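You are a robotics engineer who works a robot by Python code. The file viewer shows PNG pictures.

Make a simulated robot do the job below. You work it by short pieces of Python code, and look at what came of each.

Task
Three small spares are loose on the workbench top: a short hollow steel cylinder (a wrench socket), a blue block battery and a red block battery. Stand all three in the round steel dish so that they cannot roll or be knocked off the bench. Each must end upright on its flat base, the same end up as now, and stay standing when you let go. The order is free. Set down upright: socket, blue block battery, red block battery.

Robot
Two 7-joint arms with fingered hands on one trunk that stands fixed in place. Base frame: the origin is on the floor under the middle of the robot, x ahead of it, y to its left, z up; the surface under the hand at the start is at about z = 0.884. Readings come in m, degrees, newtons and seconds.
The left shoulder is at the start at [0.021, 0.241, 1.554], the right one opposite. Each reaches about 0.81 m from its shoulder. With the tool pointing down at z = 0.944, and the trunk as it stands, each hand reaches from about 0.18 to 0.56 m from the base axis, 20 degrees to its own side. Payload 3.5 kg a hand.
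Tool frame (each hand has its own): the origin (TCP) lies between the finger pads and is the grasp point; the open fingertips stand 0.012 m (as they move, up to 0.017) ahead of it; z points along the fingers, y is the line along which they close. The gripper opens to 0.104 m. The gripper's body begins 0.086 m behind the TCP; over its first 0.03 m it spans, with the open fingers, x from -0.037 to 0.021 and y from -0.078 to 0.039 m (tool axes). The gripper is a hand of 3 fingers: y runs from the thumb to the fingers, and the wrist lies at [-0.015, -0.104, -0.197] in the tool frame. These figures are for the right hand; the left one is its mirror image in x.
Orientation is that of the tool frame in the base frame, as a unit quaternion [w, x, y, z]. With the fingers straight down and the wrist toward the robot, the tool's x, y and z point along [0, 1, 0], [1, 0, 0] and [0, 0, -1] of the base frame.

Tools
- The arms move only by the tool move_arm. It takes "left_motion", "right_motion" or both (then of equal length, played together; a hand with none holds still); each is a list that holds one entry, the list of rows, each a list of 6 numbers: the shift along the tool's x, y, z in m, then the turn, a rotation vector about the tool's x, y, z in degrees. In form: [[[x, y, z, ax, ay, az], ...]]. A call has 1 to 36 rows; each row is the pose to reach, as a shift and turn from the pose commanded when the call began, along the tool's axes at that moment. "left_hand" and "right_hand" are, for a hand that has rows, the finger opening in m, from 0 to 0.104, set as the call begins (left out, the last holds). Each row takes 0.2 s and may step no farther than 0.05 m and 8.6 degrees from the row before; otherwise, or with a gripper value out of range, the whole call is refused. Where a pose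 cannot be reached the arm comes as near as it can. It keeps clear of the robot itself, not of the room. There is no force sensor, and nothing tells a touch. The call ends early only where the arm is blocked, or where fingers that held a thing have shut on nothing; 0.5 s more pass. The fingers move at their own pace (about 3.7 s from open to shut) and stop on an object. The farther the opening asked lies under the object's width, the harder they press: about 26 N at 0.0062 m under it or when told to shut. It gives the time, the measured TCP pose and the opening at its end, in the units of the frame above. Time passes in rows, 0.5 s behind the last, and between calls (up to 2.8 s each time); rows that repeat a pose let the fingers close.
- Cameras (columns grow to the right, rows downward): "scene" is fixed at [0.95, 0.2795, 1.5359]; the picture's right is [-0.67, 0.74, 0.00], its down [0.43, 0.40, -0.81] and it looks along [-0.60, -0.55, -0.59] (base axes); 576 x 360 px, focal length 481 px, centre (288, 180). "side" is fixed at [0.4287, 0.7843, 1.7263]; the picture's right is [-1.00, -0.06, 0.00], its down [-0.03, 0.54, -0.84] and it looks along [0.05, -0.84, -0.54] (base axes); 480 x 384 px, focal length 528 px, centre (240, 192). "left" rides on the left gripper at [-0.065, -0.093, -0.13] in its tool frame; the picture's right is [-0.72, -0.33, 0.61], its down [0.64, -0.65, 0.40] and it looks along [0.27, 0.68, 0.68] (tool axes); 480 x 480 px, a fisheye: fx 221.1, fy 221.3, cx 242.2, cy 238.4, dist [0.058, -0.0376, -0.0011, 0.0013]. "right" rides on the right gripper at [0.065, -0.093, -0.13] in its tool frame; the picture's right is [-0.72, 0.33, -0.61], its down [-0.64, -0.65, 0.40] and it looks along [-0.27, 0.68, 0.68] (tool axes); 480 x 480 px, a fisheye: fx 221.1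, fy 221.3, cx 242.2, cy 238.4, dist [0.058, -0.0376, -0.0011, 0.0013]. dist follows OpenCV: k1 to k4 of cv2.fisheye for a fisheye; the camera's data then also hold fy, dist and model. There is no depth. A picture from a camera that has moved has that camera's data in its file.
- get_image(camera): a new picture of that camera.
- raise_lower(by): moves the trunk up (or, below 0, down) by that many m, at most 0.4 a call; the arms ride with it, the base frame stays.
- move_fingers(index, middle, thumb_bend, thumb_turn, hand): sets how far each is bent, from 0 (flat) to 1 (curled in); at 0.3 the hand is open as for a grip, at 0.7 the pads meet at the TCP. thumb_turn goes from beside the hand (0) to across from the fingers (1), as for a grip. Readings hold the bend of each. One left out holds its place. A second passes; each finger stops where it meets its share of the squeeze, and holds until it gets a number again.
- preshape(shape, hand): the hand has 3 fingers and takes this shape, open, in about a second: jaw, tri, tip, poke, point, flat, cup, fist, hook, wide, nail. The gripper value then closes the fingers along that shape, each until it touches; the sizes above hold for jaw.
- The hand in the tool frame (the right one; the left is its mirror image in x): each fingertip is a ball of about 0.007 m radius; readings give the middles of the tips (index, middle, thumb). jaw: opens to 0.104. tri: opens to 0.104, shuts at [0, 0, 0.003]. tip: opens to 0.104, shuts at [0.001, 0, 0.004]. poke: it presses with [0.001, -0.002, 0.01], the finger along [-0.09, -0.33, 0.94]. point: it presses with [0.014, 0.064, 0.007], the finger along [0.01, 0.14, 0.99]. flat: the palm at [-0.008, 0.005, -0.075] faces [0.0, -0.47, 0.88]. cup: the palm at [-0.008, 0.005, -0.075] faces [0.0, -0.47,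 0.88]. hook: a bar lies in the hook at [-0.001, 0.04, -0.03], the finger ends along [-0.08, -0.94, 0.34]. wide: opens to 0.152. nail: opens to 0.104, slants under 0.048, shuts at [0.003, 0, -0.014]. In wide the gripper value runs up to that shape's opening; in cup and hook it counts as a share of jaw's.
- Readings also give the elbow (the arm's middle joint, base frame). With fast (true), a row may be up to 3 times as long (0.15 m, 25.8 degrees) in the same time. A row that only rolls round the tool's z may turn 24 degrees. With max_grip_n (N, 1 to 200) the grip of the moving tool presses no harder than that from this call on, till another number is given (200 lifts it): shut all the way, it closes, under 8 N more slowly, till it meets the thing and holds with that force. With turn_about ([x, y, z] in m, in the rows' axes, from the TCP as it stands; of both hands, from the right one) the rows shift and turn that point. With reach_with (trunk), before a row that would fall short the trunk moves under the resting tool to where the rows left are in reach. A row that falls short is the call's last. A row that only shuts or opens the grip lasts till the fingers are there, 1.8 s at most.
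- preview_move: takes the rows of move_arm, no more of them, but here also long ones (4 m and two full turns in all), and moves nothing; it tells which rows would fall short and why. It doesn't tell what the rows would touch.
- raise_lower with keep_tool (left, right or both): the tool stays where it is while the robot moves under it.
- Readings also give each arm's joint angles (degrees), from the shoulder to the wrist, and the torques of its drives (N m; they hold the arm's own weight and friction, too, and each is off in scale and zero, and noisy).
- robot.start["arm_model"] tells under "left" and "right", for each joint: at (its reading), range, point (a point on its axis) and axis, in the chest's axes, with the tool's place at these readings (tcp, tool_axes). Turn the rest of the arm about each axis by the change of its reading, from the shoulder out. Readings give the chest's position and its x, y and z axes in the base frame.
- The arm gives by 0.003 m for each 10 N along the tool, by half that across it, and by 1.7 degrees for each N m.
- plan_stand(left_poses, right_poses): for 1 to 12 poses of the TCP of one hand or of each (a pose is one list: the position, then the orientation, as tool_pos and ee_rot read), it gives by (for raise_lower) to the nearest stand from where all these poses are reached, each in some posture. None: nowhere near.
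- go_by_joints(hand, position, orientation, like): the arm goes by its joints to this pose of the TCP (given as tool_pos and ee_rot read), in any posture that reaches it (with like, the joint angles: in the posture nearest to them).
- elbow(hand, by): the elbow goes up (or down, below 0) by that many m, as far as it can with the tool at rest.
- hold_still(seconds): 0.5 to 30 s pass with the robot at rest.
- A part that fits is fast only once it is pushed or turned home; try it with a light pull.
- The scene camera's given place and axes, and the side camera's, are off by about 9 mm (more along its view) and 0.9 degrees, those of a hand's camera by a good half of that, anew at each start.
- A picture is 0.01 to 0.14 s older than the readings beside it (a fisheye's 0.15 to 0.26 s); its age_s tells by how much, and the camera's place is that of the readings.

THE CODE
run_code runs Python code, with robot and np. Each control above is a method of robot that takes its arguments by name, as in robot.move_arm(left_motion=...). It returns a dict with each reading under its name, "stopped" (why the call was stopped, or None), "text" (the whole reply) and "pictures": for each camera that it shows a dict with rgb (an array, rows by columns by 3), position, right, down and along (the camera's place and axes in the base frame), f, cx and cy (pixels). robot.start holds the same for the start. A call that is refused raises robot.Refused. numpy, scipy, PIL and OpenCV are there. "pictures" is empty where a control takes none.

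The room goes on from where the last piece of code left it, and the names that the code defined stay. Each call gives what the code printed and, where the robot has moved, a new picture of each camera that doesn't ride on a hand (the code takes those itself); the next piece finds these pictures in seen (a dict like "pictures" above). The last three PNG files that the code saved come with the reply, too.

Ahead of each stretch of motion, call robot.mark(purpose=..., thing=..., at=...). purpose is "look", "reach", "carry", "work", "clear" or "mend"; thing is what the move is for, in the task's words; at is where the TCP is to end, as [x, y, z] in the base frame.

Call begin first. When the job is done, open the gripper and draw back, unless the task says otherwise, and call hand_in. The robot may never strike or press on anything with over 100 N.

Request:
begin()

```text
The code runs in /workdir/runs/start0.
time_s: 0.0
left_tool_pos: [0.4069, -0.045, 1.1278]
left_ee_rot: [0.0, 0.707, 0.707, 0.0]
left_width: 0.1037
left_shape: jaw
left_bend: [0.3, 0.3, 0.3, 0.97]
left_fingertips: [[-0.0055, 0.0574, 0.0029], [0.012, 0.0593, 0.0039], [0.0004, -0.0586, 0.0021]]
left_joint angles: [46.2, 5.6, -84.3, 89.3, 9.6, -84.7, 83.4]
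left_joint torques: [9.7, -2.78, 4.48, 4.25, -0.47, 0.0, 0.08]
left_elbow: [0.2419, 0.2406, 1.3466]
right_tool_pos: [0.3425, -0.4096, 1.1988]
right_ee_rot: [0.0, 0.707, 0.707, 0.0]
right_width: 0.1037
right_shape: jaw
right_bend: [0.3, 0.3, 0.3, 0.97]
right_fingertips: [[0.006, 0.058, 0.003], [-0.0109, 0.0595, 0.0036], [0.0007, -0.0581, 0.0024]]
right_joint angles: [-35.4, 111.1, -14.2, 123.2, 4.8, -27.0, 106.2]
right_joint torques: [6.29, 7.64, 3.88, 0.82, -0.29, -0.16, 0.05]
right_elbow: [0.101, -0.5248, 1.6244]
trunk travel left (down, up): [-0.648, 0.106]
chest position: [0.0003, 0.0008, 1.5547]
chest axes: [[1.0, -0.0002, -0.0024], [0.0002, 1.0, 0.0], [0.0024, 0.0, 1.0]]
at 0 s; pictures: scene, side
```

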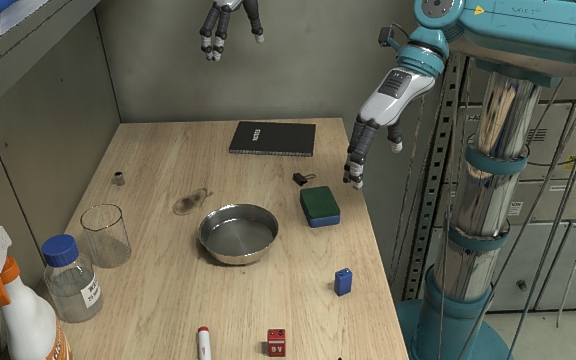

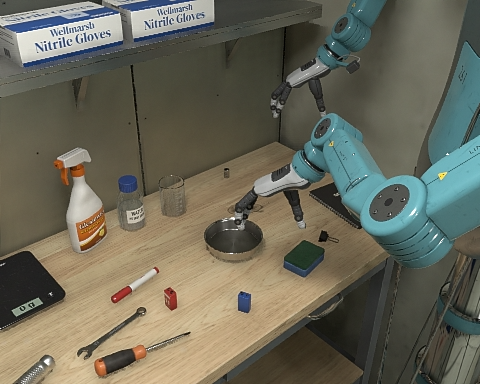

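```python
from PIL import Image
import cv2, json
print(robot.start.keys())
print(robot.start['text'] if 'text' in robot.start else '')
print(robot.start['arm_model'])
P={}
for c in ['scene','side','left','right']:
    r=robot.get_image(camera=c)
    p=r['pictures'][c]; P[c]=p
    print(c,{k:v for k,v in p.items() if k!='rgb'})
def save(p,name,s=2,box=None):
    im=Image.fromarray(np.array(p['rgb']).astype(np.uint8))
    if box: im=im.crop(box)
    im=im.resize((int(im.width*s),int(im.height*s)),Image.BICUBIC); im.save(name)
save(P['left'],'l.png');save(P['right'],'r.png');save(P['scene'],'s.png',3)
```

```text
dict_keys(['stopped', 'text', 'time_s', 'left_tool_pos', 'left_ee_rot', 'left_width', 'left_shape', 'left_bend', 'left_fingertips', 'left_joint angles', 'left_joint torques', 'left_elbow', 'right_tool_pos', 'right_ee_rot', 'right_width', 'right_shape', 'right_bend', 'right_fingertips', 'right_joint angles', 'right_joint torques', 'right_elbow', 'trunk travel left (down, up)', 'chest position', 'chest axes', 'pictures', 'arm_model'])
time_s: 0.0
left_tool_pos: [0.4069, -0.045, 1.1278]
left_ee_rot: [0.0, 0.707, 0.707, 0.0]
left_width: 0.1037
left_shape: jaw
left_bend: [0.3, 0.3, 0.3, 0.97]
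left_fingertips: [[-0.0055, 0.0574, 0.0029], [0.012, 0.0593, 0.0039], [0.0004, -0.0586, 0.0021]]
left_joint angles: [46.2, 5.6, -84.3, 89.3, 9.6, -84.7, 83.4]
left_joint torques: [9.7, -2.78, 4.48, 4.25, -0.47, 0.0, 0.08]
left_elbow: [0.2419, 0.2406, 1.3466]
right_tool_pos: [0.3425, -0.4096, 1.1988]
right_ee_rot: [0.0, 0.707, 0.707, 0.0]
right_width: 0.1037
right_shape: jaw
right_bend: [0.3, 0.3, 0.3, 0.97]
right_fingertips: [[0.006, 0.058, 0.003], [-0.0109, 0.0595, 0.0036], [0.0007, -0.0581, 0.0024]]
right_joint angles: [-35.4, 111.1, -14.2, 123.2, 4.8, -27.0, 106.2]
right_joint torques: [6.29, 7.64, 3.88, 0.82, -0.29, -0.16, 0.05]
right_elbow: [0.101, -0.5248, 1.6244]
trunk travel left (down, up): [-0.648, 0.106]
chest position: [0.0003, 0.0008, 1.5547]
chest axes: [[1.0, -0.0002, -0.0024], [0.0002, 1.0, 0.0], [0.0024, 0.0, 1.0]]
{'left': {'at': [46.23, 5.58, -84.31, 89.3, 9.64, -84.73, 83.36], 'range': [[-66.0, 170.0], [-23.0, 147.0], [-147.0, 147.0], [2.0, 144.0], [-164.0, 164.0], [-115.0, 115.0], [-172.0, 172.0]], 'point': [[0.02, 0.1735, 0.0], [0.02, 0.2405, 0.0], [0.085, 0.2493, -0.0623], [0.2407, 0.2414, -0.2075], [0.2744, 0.1564, -0.2276], [0.3023, -0.0309, -0.2283], [0.3355, -0.0309, -0.2722]], 'axis': [[0.0, -1.0, 0.0], [0.6918, 0.0, 0.7221], [-0.7187, -0.0972, 0.6885], [-0.6814, -0.0987, -0.7252], [-0.1472, 0.9891, 0.0036], [-0.7918, -0.1156, -0.5997], [-0.6038, 0.0001, 0.7971]], 'slides': [False, False, False, False, False, False, False], 'tcp': [0.4072, -0.046, -0.4253], 'tool_axes': [[0.0001, 1.0, -0.0001], [1.0, -0.0001, 0.0025], [0.0025, -0.0001, -1.0]]}, 'right': {'at': [-35.43, 111.07, -14.15, 123.16, 4.77, -27.01, 106.18], 'range': [[-66.0, 170.0], [-23.0, 147.0], [-147.0, 147.0], [2.0, 144.0], [-164.0, 164.0], [-115.0, 115.0], [-172.0, 172.0]], 'point':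 [[0.02, -0.1735, 0.0], [0.02, -0.2405, 0.0], [0.0389, -0.325, 0.0265], [0.1018, -0.5245, 0.0669], [0.156, -0.5094, -0.0079], [0.2387, -0.4267, -0.1568], [0.2719, -0.4267, -0.2006]], 'axis': [[0.0, -1.0, 0.0], [-0.8148, 0.0, 0.5797], [0.2084, -0.9331, 0.293], [0.7237, 0.3487, 0.5955], [0.4367, 0.4368, -0.7864], [0.7657, 0.2785, 0.5799], [0.6036, 0.0006, -0.7973]], 'slides': [False, False, False, False, False, False, False], 'tcp': [0.3436, -0.4115, -0.3538], 'tool_axes': [[-0.0002, 1.0, 0.0006], [1.0, 0.0002, 0.0022], [0.0022, 0.0006, -1.0]]}}
scene {'position': array([0.95  , 0.2795, 1.5359]), 'right': array([-0.6739,  0.7388,  0.    ]), 'down': array([ 0.4344,  0.3963, -0.8088]), 'along': array([-0.5976, -0.5451, -0.588 ]), 'f': 481.2, 'cx': 288.0, 'cy': 180.0, 'age_s': 0.124}
side {'position': array([0.4287, 0.7843, 1.7263]), 'right': array([-0.998 , -0.0637,  0.    ]), 'down': array([-0.0342,  0.5357, -0.8437]), 'along': array([ 0.0537, -0.842 , -0.5368]), 'f': 527.5, 'cx': 240.0, 'cy': 192.0, 'age_s': 0.082}
left {'position': array([ 0.3134, -0.11  ,  1.2567]), 'right': array([-0.3256, -0.7194, -0.6135]), 'down': array([-0.652 ,  0.6407, -0.4054]), 'along': array([ 0.6847,  0.2681, -0.6776]), 'f': 221.1, 'cx': 242.2, 'cy': 238.4, 'fy': 221.3, 'dist': array([ 0.058 , -0.0376, -0.0011,  0.0013]), 'model': 'fisheye', 'age_s': 0.222}
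right {'position': array([ 0.251 , -0.3457,  1.329 ]), 'right': array([ 0.3263, -0.7198,  0.6126]), 'down': array([-0.6514, -0.6409, -0.4061]), 'along': array([ 0.685 , -0.2666, -0.678 ]), 'f': 221.1, 'cx': 242.2, 'cy': 238.4, 'fy': 221.3, 'dist': array([ 0.058 , -0.0376, -0.0011,  0.0013]), 'model': 'fisheye', 'age_s': 0.189}
at 0 s; pictures: l.png, r.png, s.png
```

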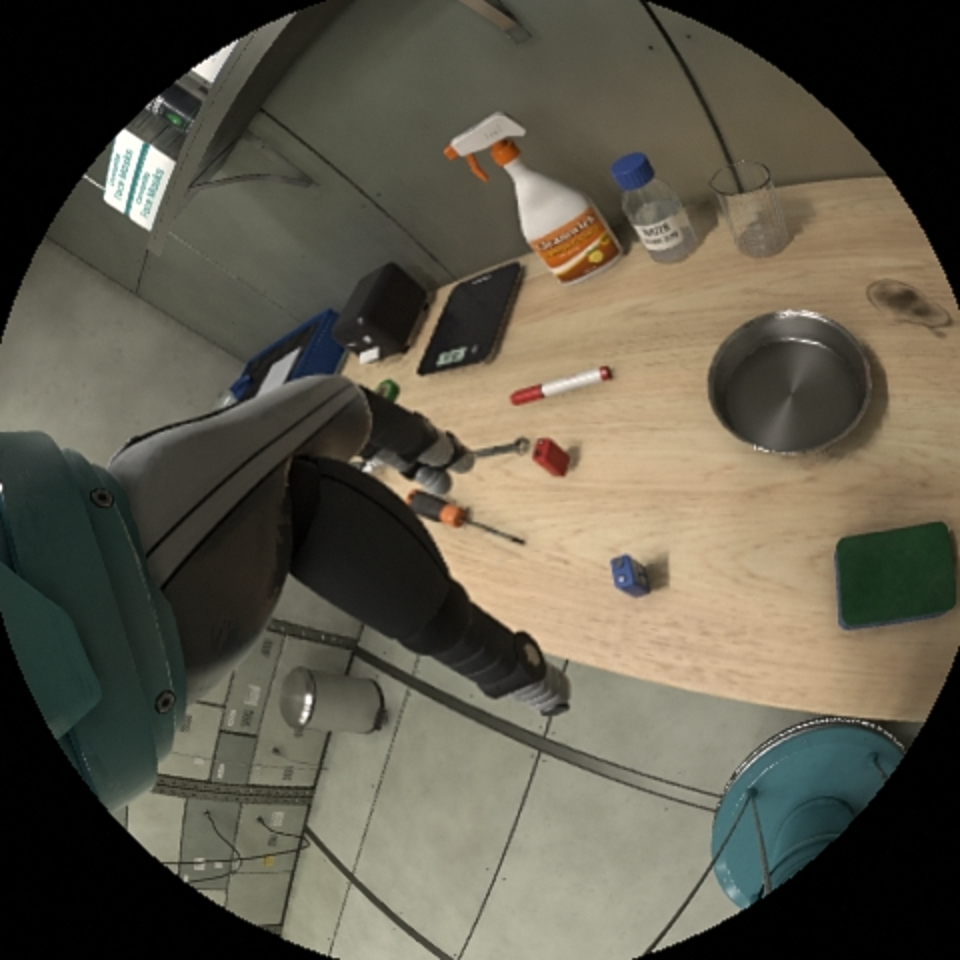

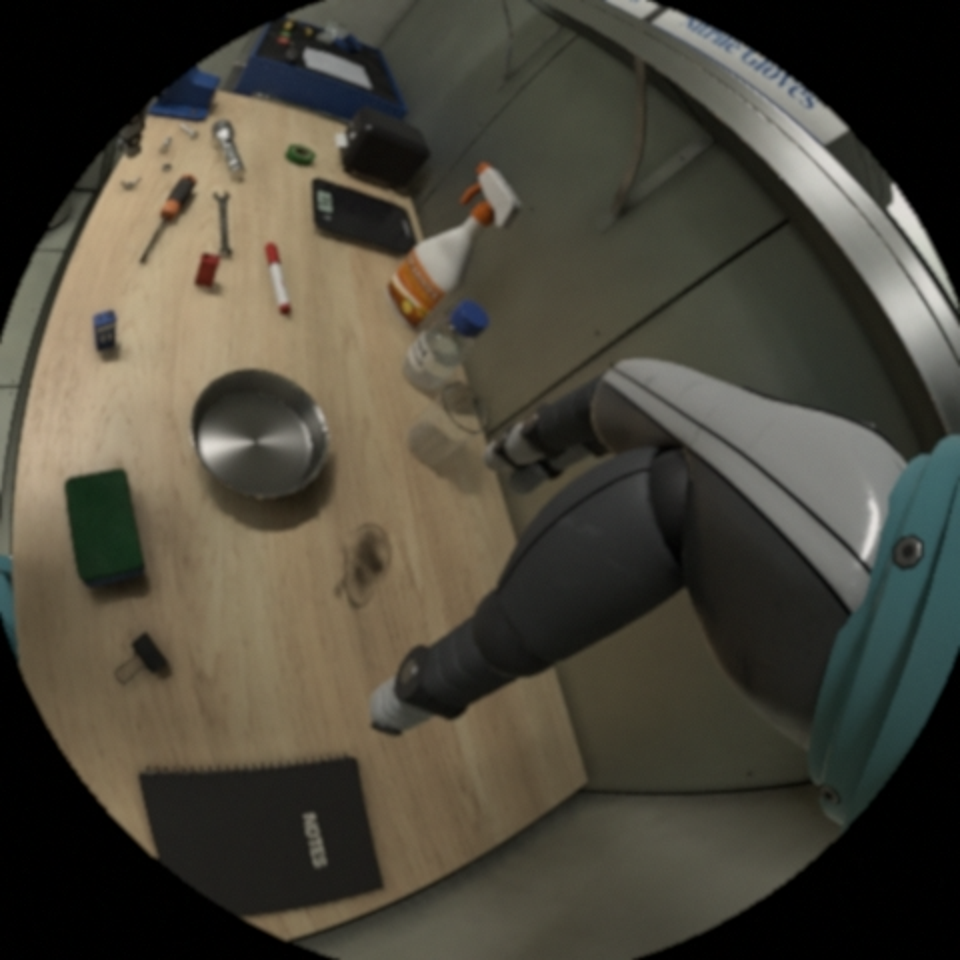

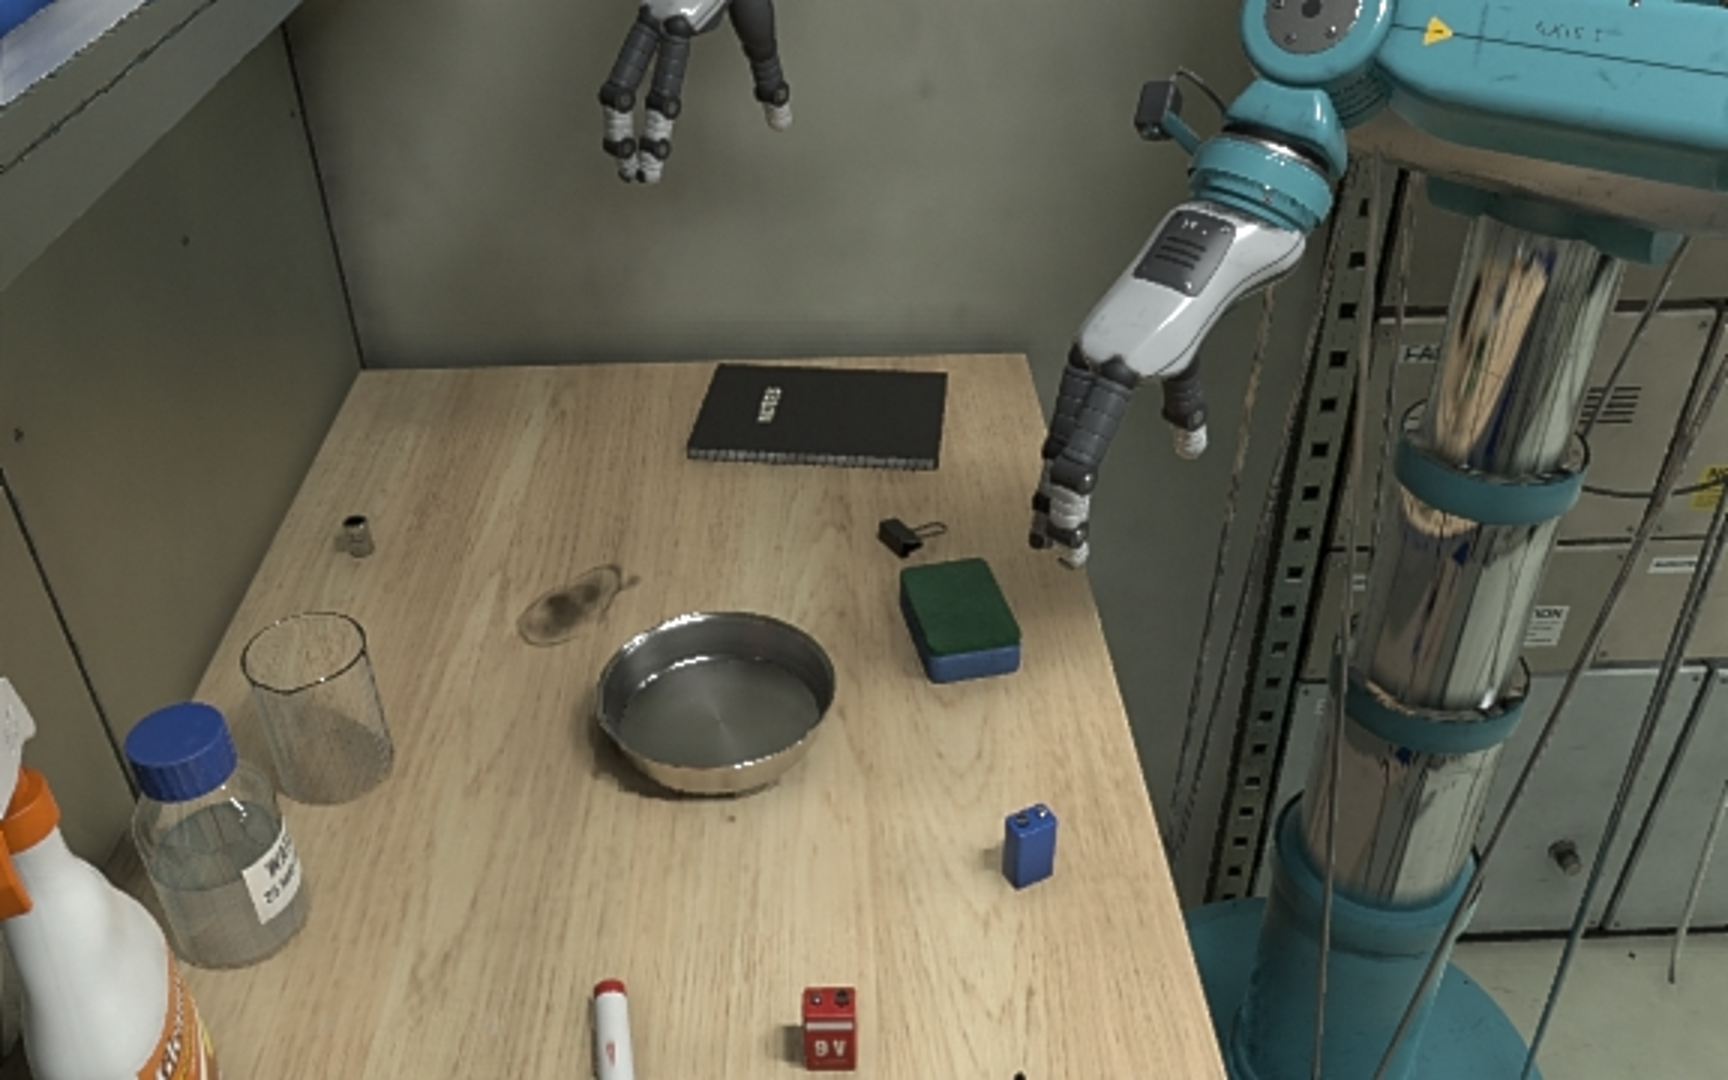

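```python
from scipy.spatial.transform import Rotation as Rot
from PIL import ImageDraw
def ray(p,u,v):
    if p.get('model')=='fisheye':
        K=np.array([[p['f'],0,p['cx']],[0,p['fy'],p['cy']],[0,0,1]])
        x=(u-p['cx'])/p['f'];y=(v-p['cy'])/p['fy'];td=np.hypot(x,y);t=td;k=p['dist']
        for _ in range(30):
            t-= (t*(1+k[0]*t**2+k[1]*t**4+k[2]*t**6+k[3]*t**8)-td)/(1+3*k[0]*t**2+5*k[1]*t**4+7*k[2]*t**6+9*k[3]*t**8)
        d=np.array([np.sin(t)*x/td,np.sin(t)*y/td,np.cos(t)])
    else:
        d=np.array([(u-p['cx'])/p['f'],(v-p['cy'])/p['f'],1.])
    d=d[0]*np.array(p['right'])+d[1]*np.array(p['down'])+d[2]*np.array(p['along'])
    return np.array(p['position']),d/np.linalg.norm(d)
def proj(p,X):
    X=np.atleast_2d(X)-np.array(p['position'])
    x=X@np.array(p['right']);y=X@np.array(p['down']);z=X@np.array(p['along'])
    if p.get('model')=='fisheye':
        r=np.hypot(x,y);t=np.arctan2(r,z);k=p['dist'];td=t*(1+k[0]*t**2+k[1]*t**4+k[2]*t**6+k[3]*t**8)
        return np.c_[p['cx']+p['f']*td*x/r,p['cy']+p['fy']*td*y/r]
    return np.c_[p['cx']+p['f']*x/z,p['cy']+p['f']*y/z]
def onz(p,u,v,z=0.884):
    o,d=ray(p,u,v);return o+d*(z-o[2])/d[2]
def tri(rays):
    A=np.zeros((3,3));b=np.zeros(3)
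    for o,d in rays:
        M=np.eye(3)-np.outer(d,d);A+=M;b+=M@o
    X=np.linalg.solve(A,b)
    return X,[float(np.linalg.norm(np.cross(X-o,d))) for o,d in rays]
def tile(p,c,h=20,S=400,pts=None,lines=None):
    u0,v0=int(c[0]-h),int(c[1]-h);s=S/(2*h)
    im=Image.fromarray(np.array(p['rgb']).astype(np.uint8)).crop((u0,v0,u0+2*h,v0+2*h)).resize((S,S),Image.BICUBIC)
    d=ImageDraw.Draw(im)
    st=5 if h<=25 else (10 if h<=60 else 20)
    for u in range(u0,u0+2*h):
        if u%st==0: d.line([((u-u0)*s,0),((u-u0)*s,6)],fill='yellow'); d.text(((u-u0)*s+1,6),str(u),fill='cyan')
    for v in range(v0,v0+2*h):
        if v%st==0: d.line([(0,(v-v0)*s),(6,(v-v0)*s)],fill='yellow'); d.text((7,(v-v0)*s-4),str(v),fill='cyan')
    if pts is not None:
        for q in proj(p,pts):
            x,y=(q[0]-u0)*s,(q[1]-v0)*s; d.ellipse([x-1.5,y-1.5,x+1.5,y+1.5],fill='lime')
    if lines is not None:
        for L in lines:
            q=proj(p,L); d.line([((a-u0)*s,(b-v0)*s) for a,b in q],fill='lime')
    return im
def sheet(tiles,n,name):
    S=tiles[0].width;m=(len(tiles)+n-1)//n
    im=Image.new('RGB',(S*n,S*m))
    for i,t in enumerate(tiles): im.paste(t,((i%n)*S,(i//n)*S))
    im.save(name)
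np.set_printoptions(precision=4,suppress=True)
sheet([tile(P['scene'],(343,282)),tile(P['side'],(244,302)),tile(P['left'],(315,288)),tile(P['right'],(52,165)),
tile(P['scene'],(277,340)),tile(P['side'],(171,299)),tile(P['left'],(275,228)),tile(P['right'],(103,135)),
tile(P['scene'],(119,178)),tile(P['side'],(226,173))],4,'a.png')
sheet([tile(P['scene'],(238,234),50,700),tile(P['side'],(233,240),50,700),tile(P['left'],(395,192),50,700),tile(P['right'],(130,217),50,700)],2,'b.png')
save(P['side'],'c.png',3)
for n,a in dict(blue=[('scene',343,291),('side',244,309)],red=[('scene',277,353),('side',171,307)],sock=[('scene',120,183),('side',226,176)],dish=[('scene',239,240),('side',233,247),('left',395,197),('right',128,220)]).items():
    print(n,[onz(P[c],u,v) for c,u,v in a],tri([ray(P[c],u,v) for c,u,v in a]))
```

```text
blue [array([ 0.4666, -0.0313,  0.884 ]), array([ 0.4735, -0.0577,  0.884 ])] (array([ 0.4753, -0.0283,  0.9043]), [0.007096261288514335, 0.007096261288514389])
red [array([ 0.634 , -0.0317,  0.884 ]), array([ 0.6353, -0.0535,  0.884 ])] (array([ 0.6347, -0.0324,  0.8964]), [0.007064667168727922, 0.007064667168727805])
sock [array([ 0.5547, -0.6005,  0.884 ]), array([ 0.5625, -0.627 ,  0.884 ])] (array([ 0.5604, -0.5879,  0.9006]), [0.005968348639344677, 0.005968348639344371])
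dish [array([ 0.5007, -0.2608,  0.884 ]), array([ 0.5141, -0.2744,  0.884 ]), array([ 0.506 , -0.2678,  0.884 ]), array([ 0.5044, -0.2576,  0.884 ])] (array([ 0.5053, -0.2609,  0.8902]), [0.004455124690979801, 0.008678341522569475, 0.004970460875978913, 0.004524106414036404])
at 0 s; pictures: a.png, b.png, c.png
```

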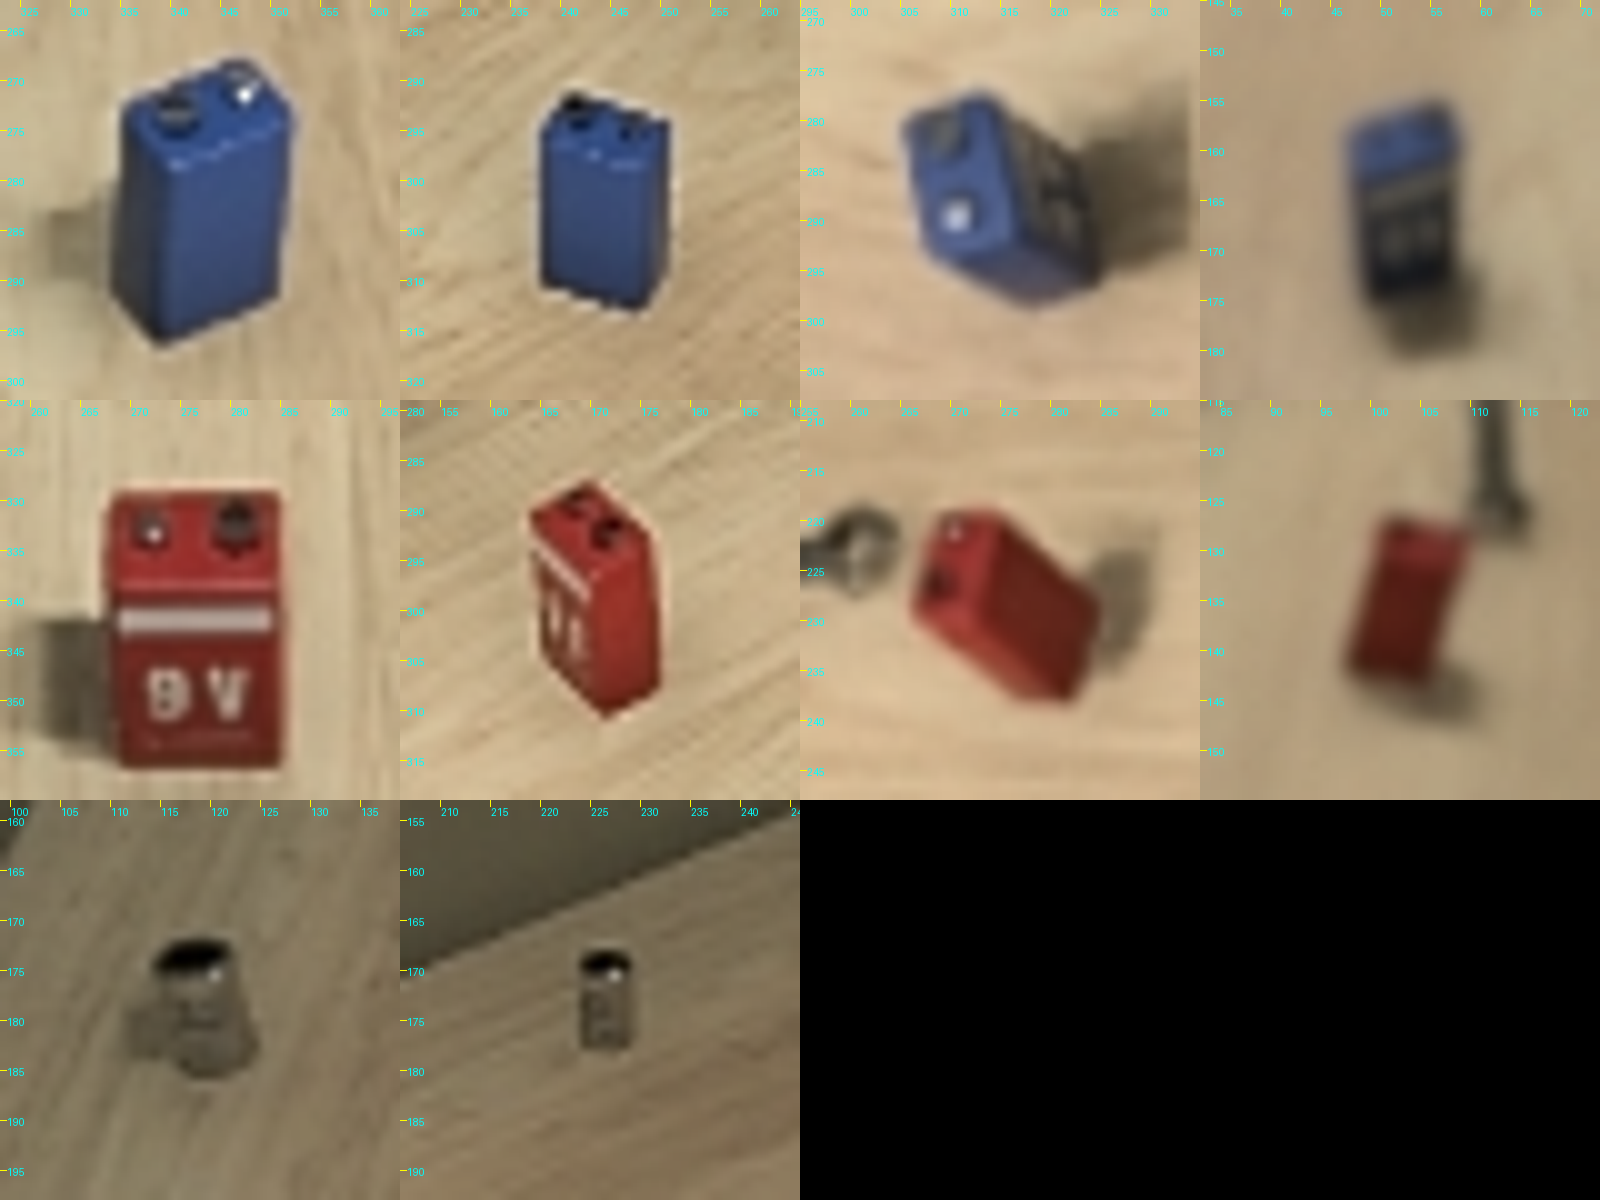

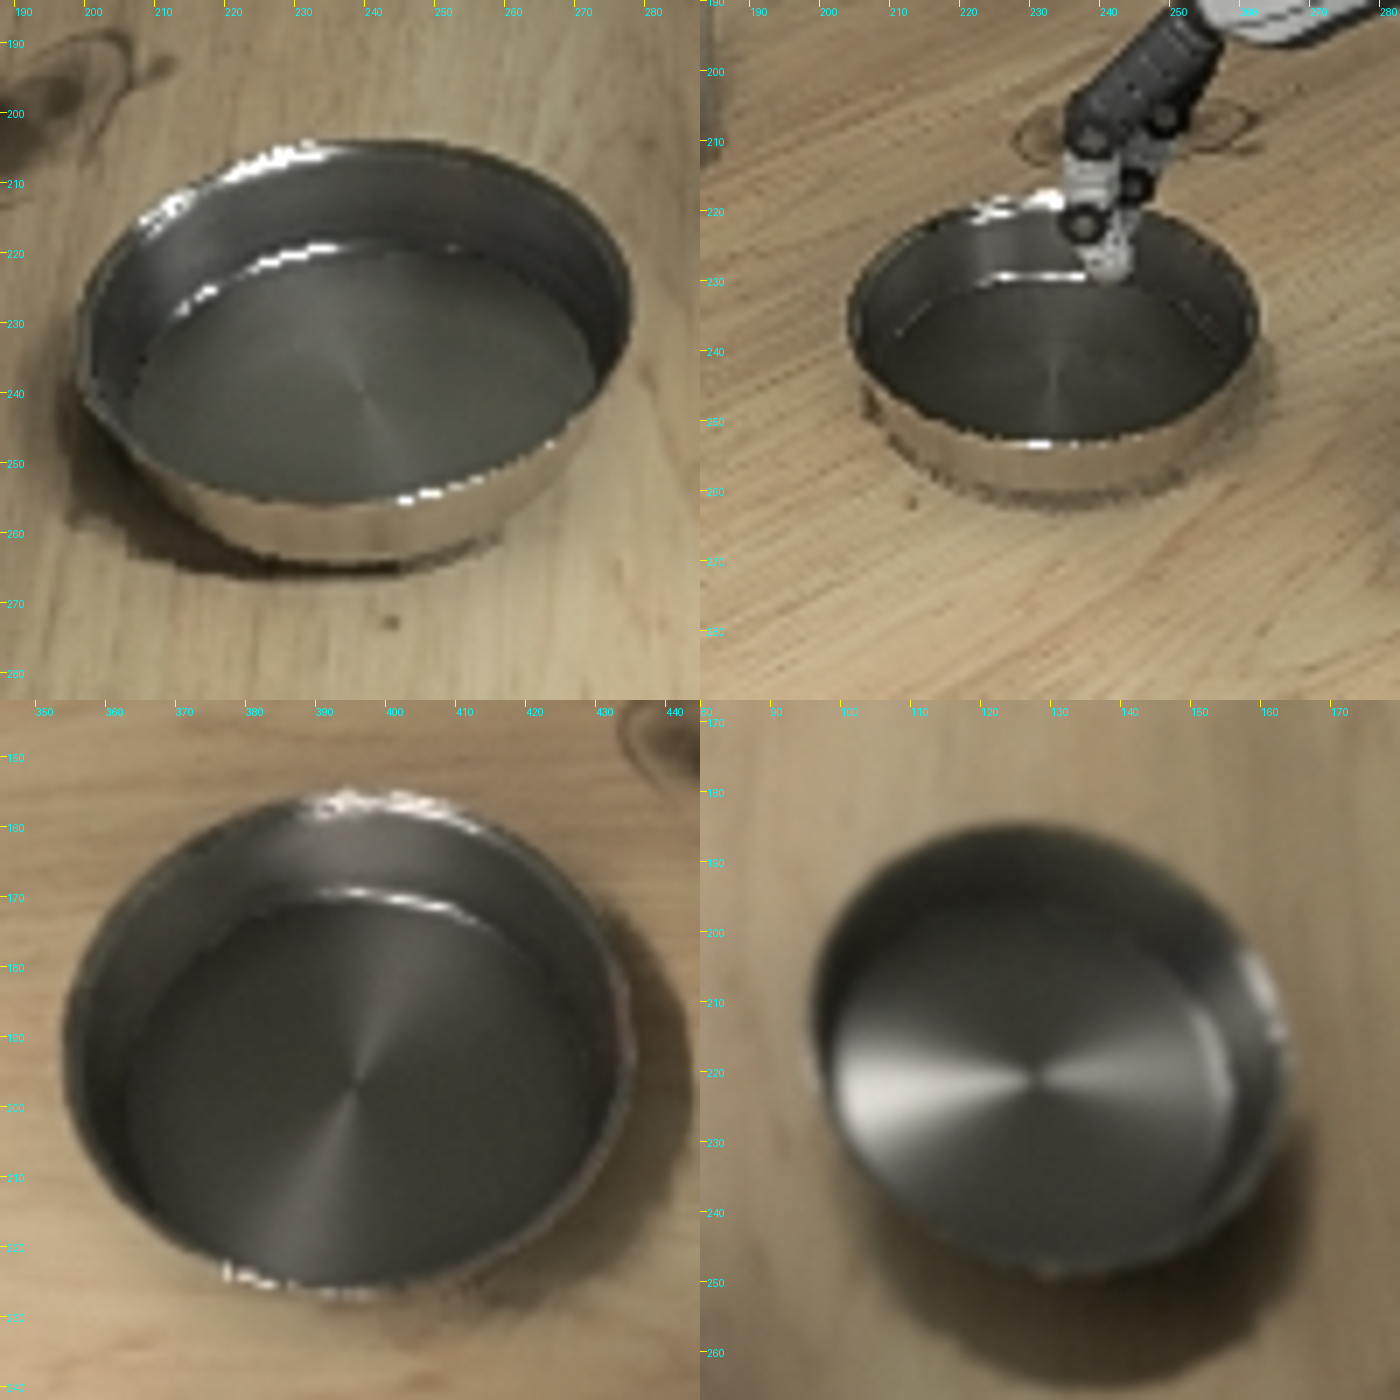

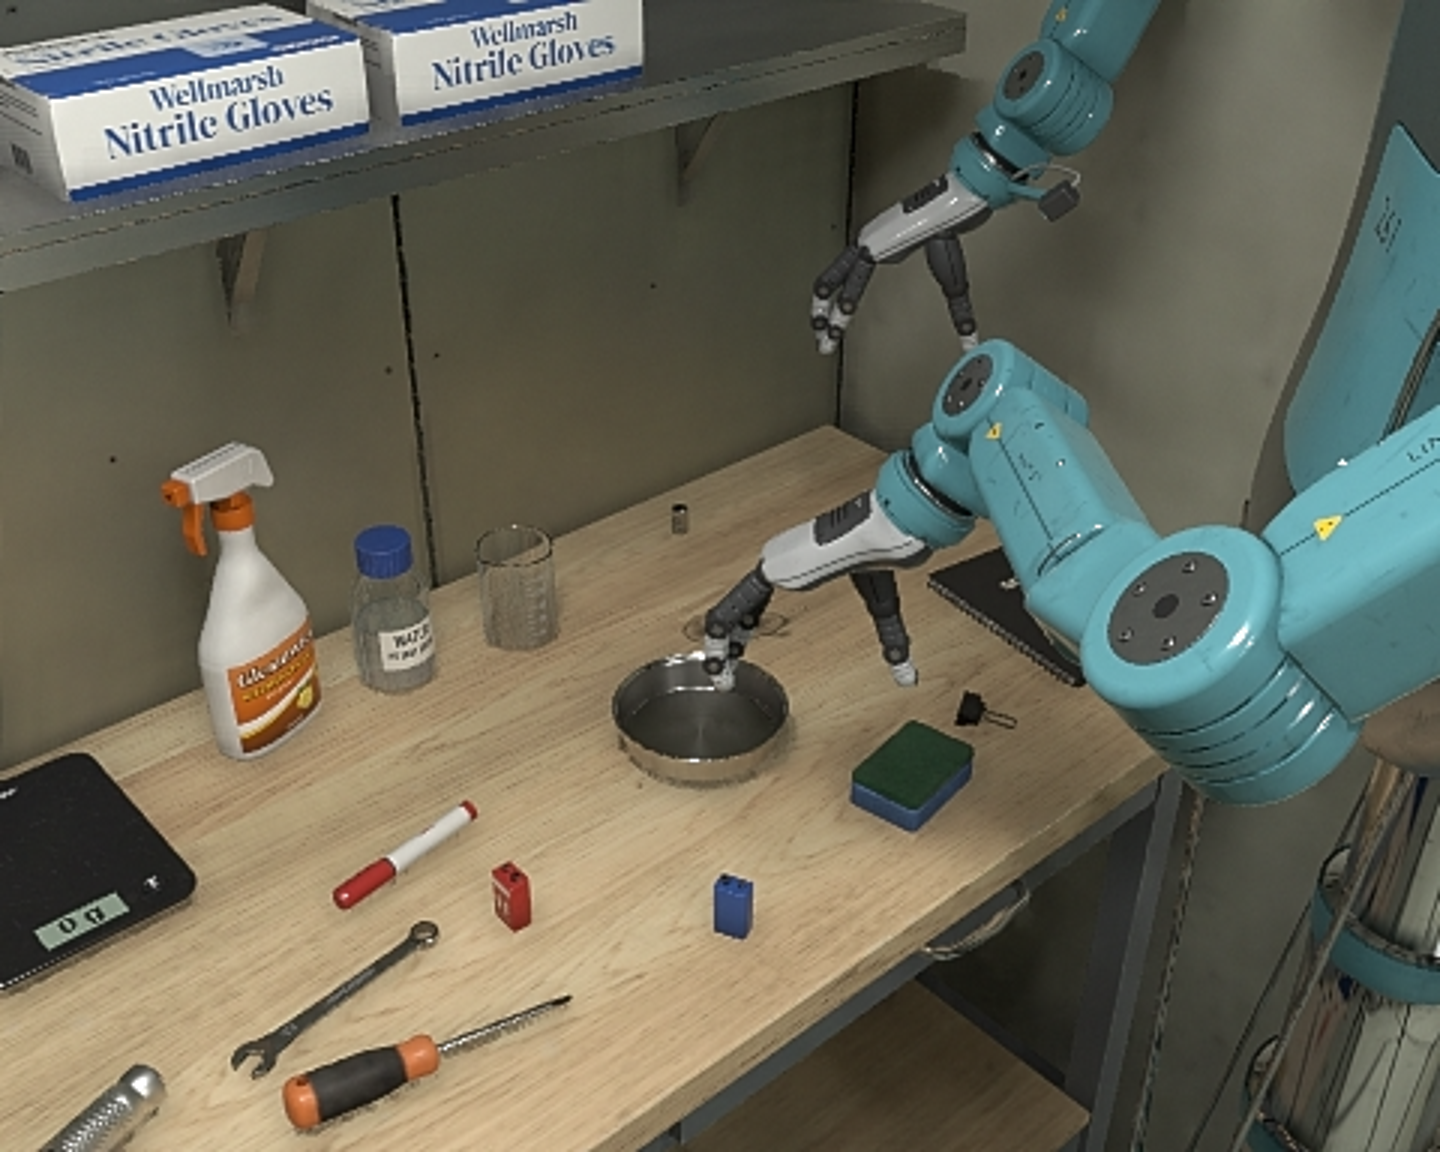

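```python
def pose(r,h):
    q=r[h+'_ee_rot'];return np.array(r[h+'_tool_pos']),Rot.from_quat([q[1],q[2],q[3],q[0]])
def tips(r,h):
    p,R=pose(r,h);return p+R.apply(np.array(r[h+'_fingertips']))
S0=robot.start
T=[]
for c in ['scene','side']:
    for h in ['left','right']:
        t=tips(S0,h);q=proj(P[c],t)
        T.append(tile(P[c],q[:2].mean(0),15,400,pts=t));T.append(tile(P[c],q[2],15,400,pts=t))
for h in ['left','right']:
    t=tips(S0,h);q=proj(P[h],t)
    T.append(tile(P[h],q[:2].mean(0),25,400,pts=t));T.append(tile(P[h],q[2],25,400,pts=t))
sheet(T,4,'a.png')
cams=['scene','side','left','right']
feat=dict(marker=onz(P['scene'],203,329,0.892),sdtip=onz(P['side'],189,333,0.887),knot=onz(P['scene'],188,202),cap=tri([ray(P['scene'],59,245),ray(P['side'],128,180)])[0])
T=[]
for n,X in feat.items():
    for c in cams: T.append(tile(P[c],proj(P[c],X)[0],20,400))
sheet(T,4,'b.png')
feat=dict(sponge=onz(P['scene'],320,205,0.90),clip=onz(P['scene'],302,179,0.89),corner=onz(P['scene'],120,123),nb=onz(P['scene'],230,151,0.89))
T=[]
for n,X in feat.items():
    for c in cams: T.append(tile(P[c],proj(P[c],X)[0],35 if n=='sponge' else 20,400))
sheet(T,4,'c.png')
```

```text
at 0 s; pictures: a.png, b.png, c.png
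```

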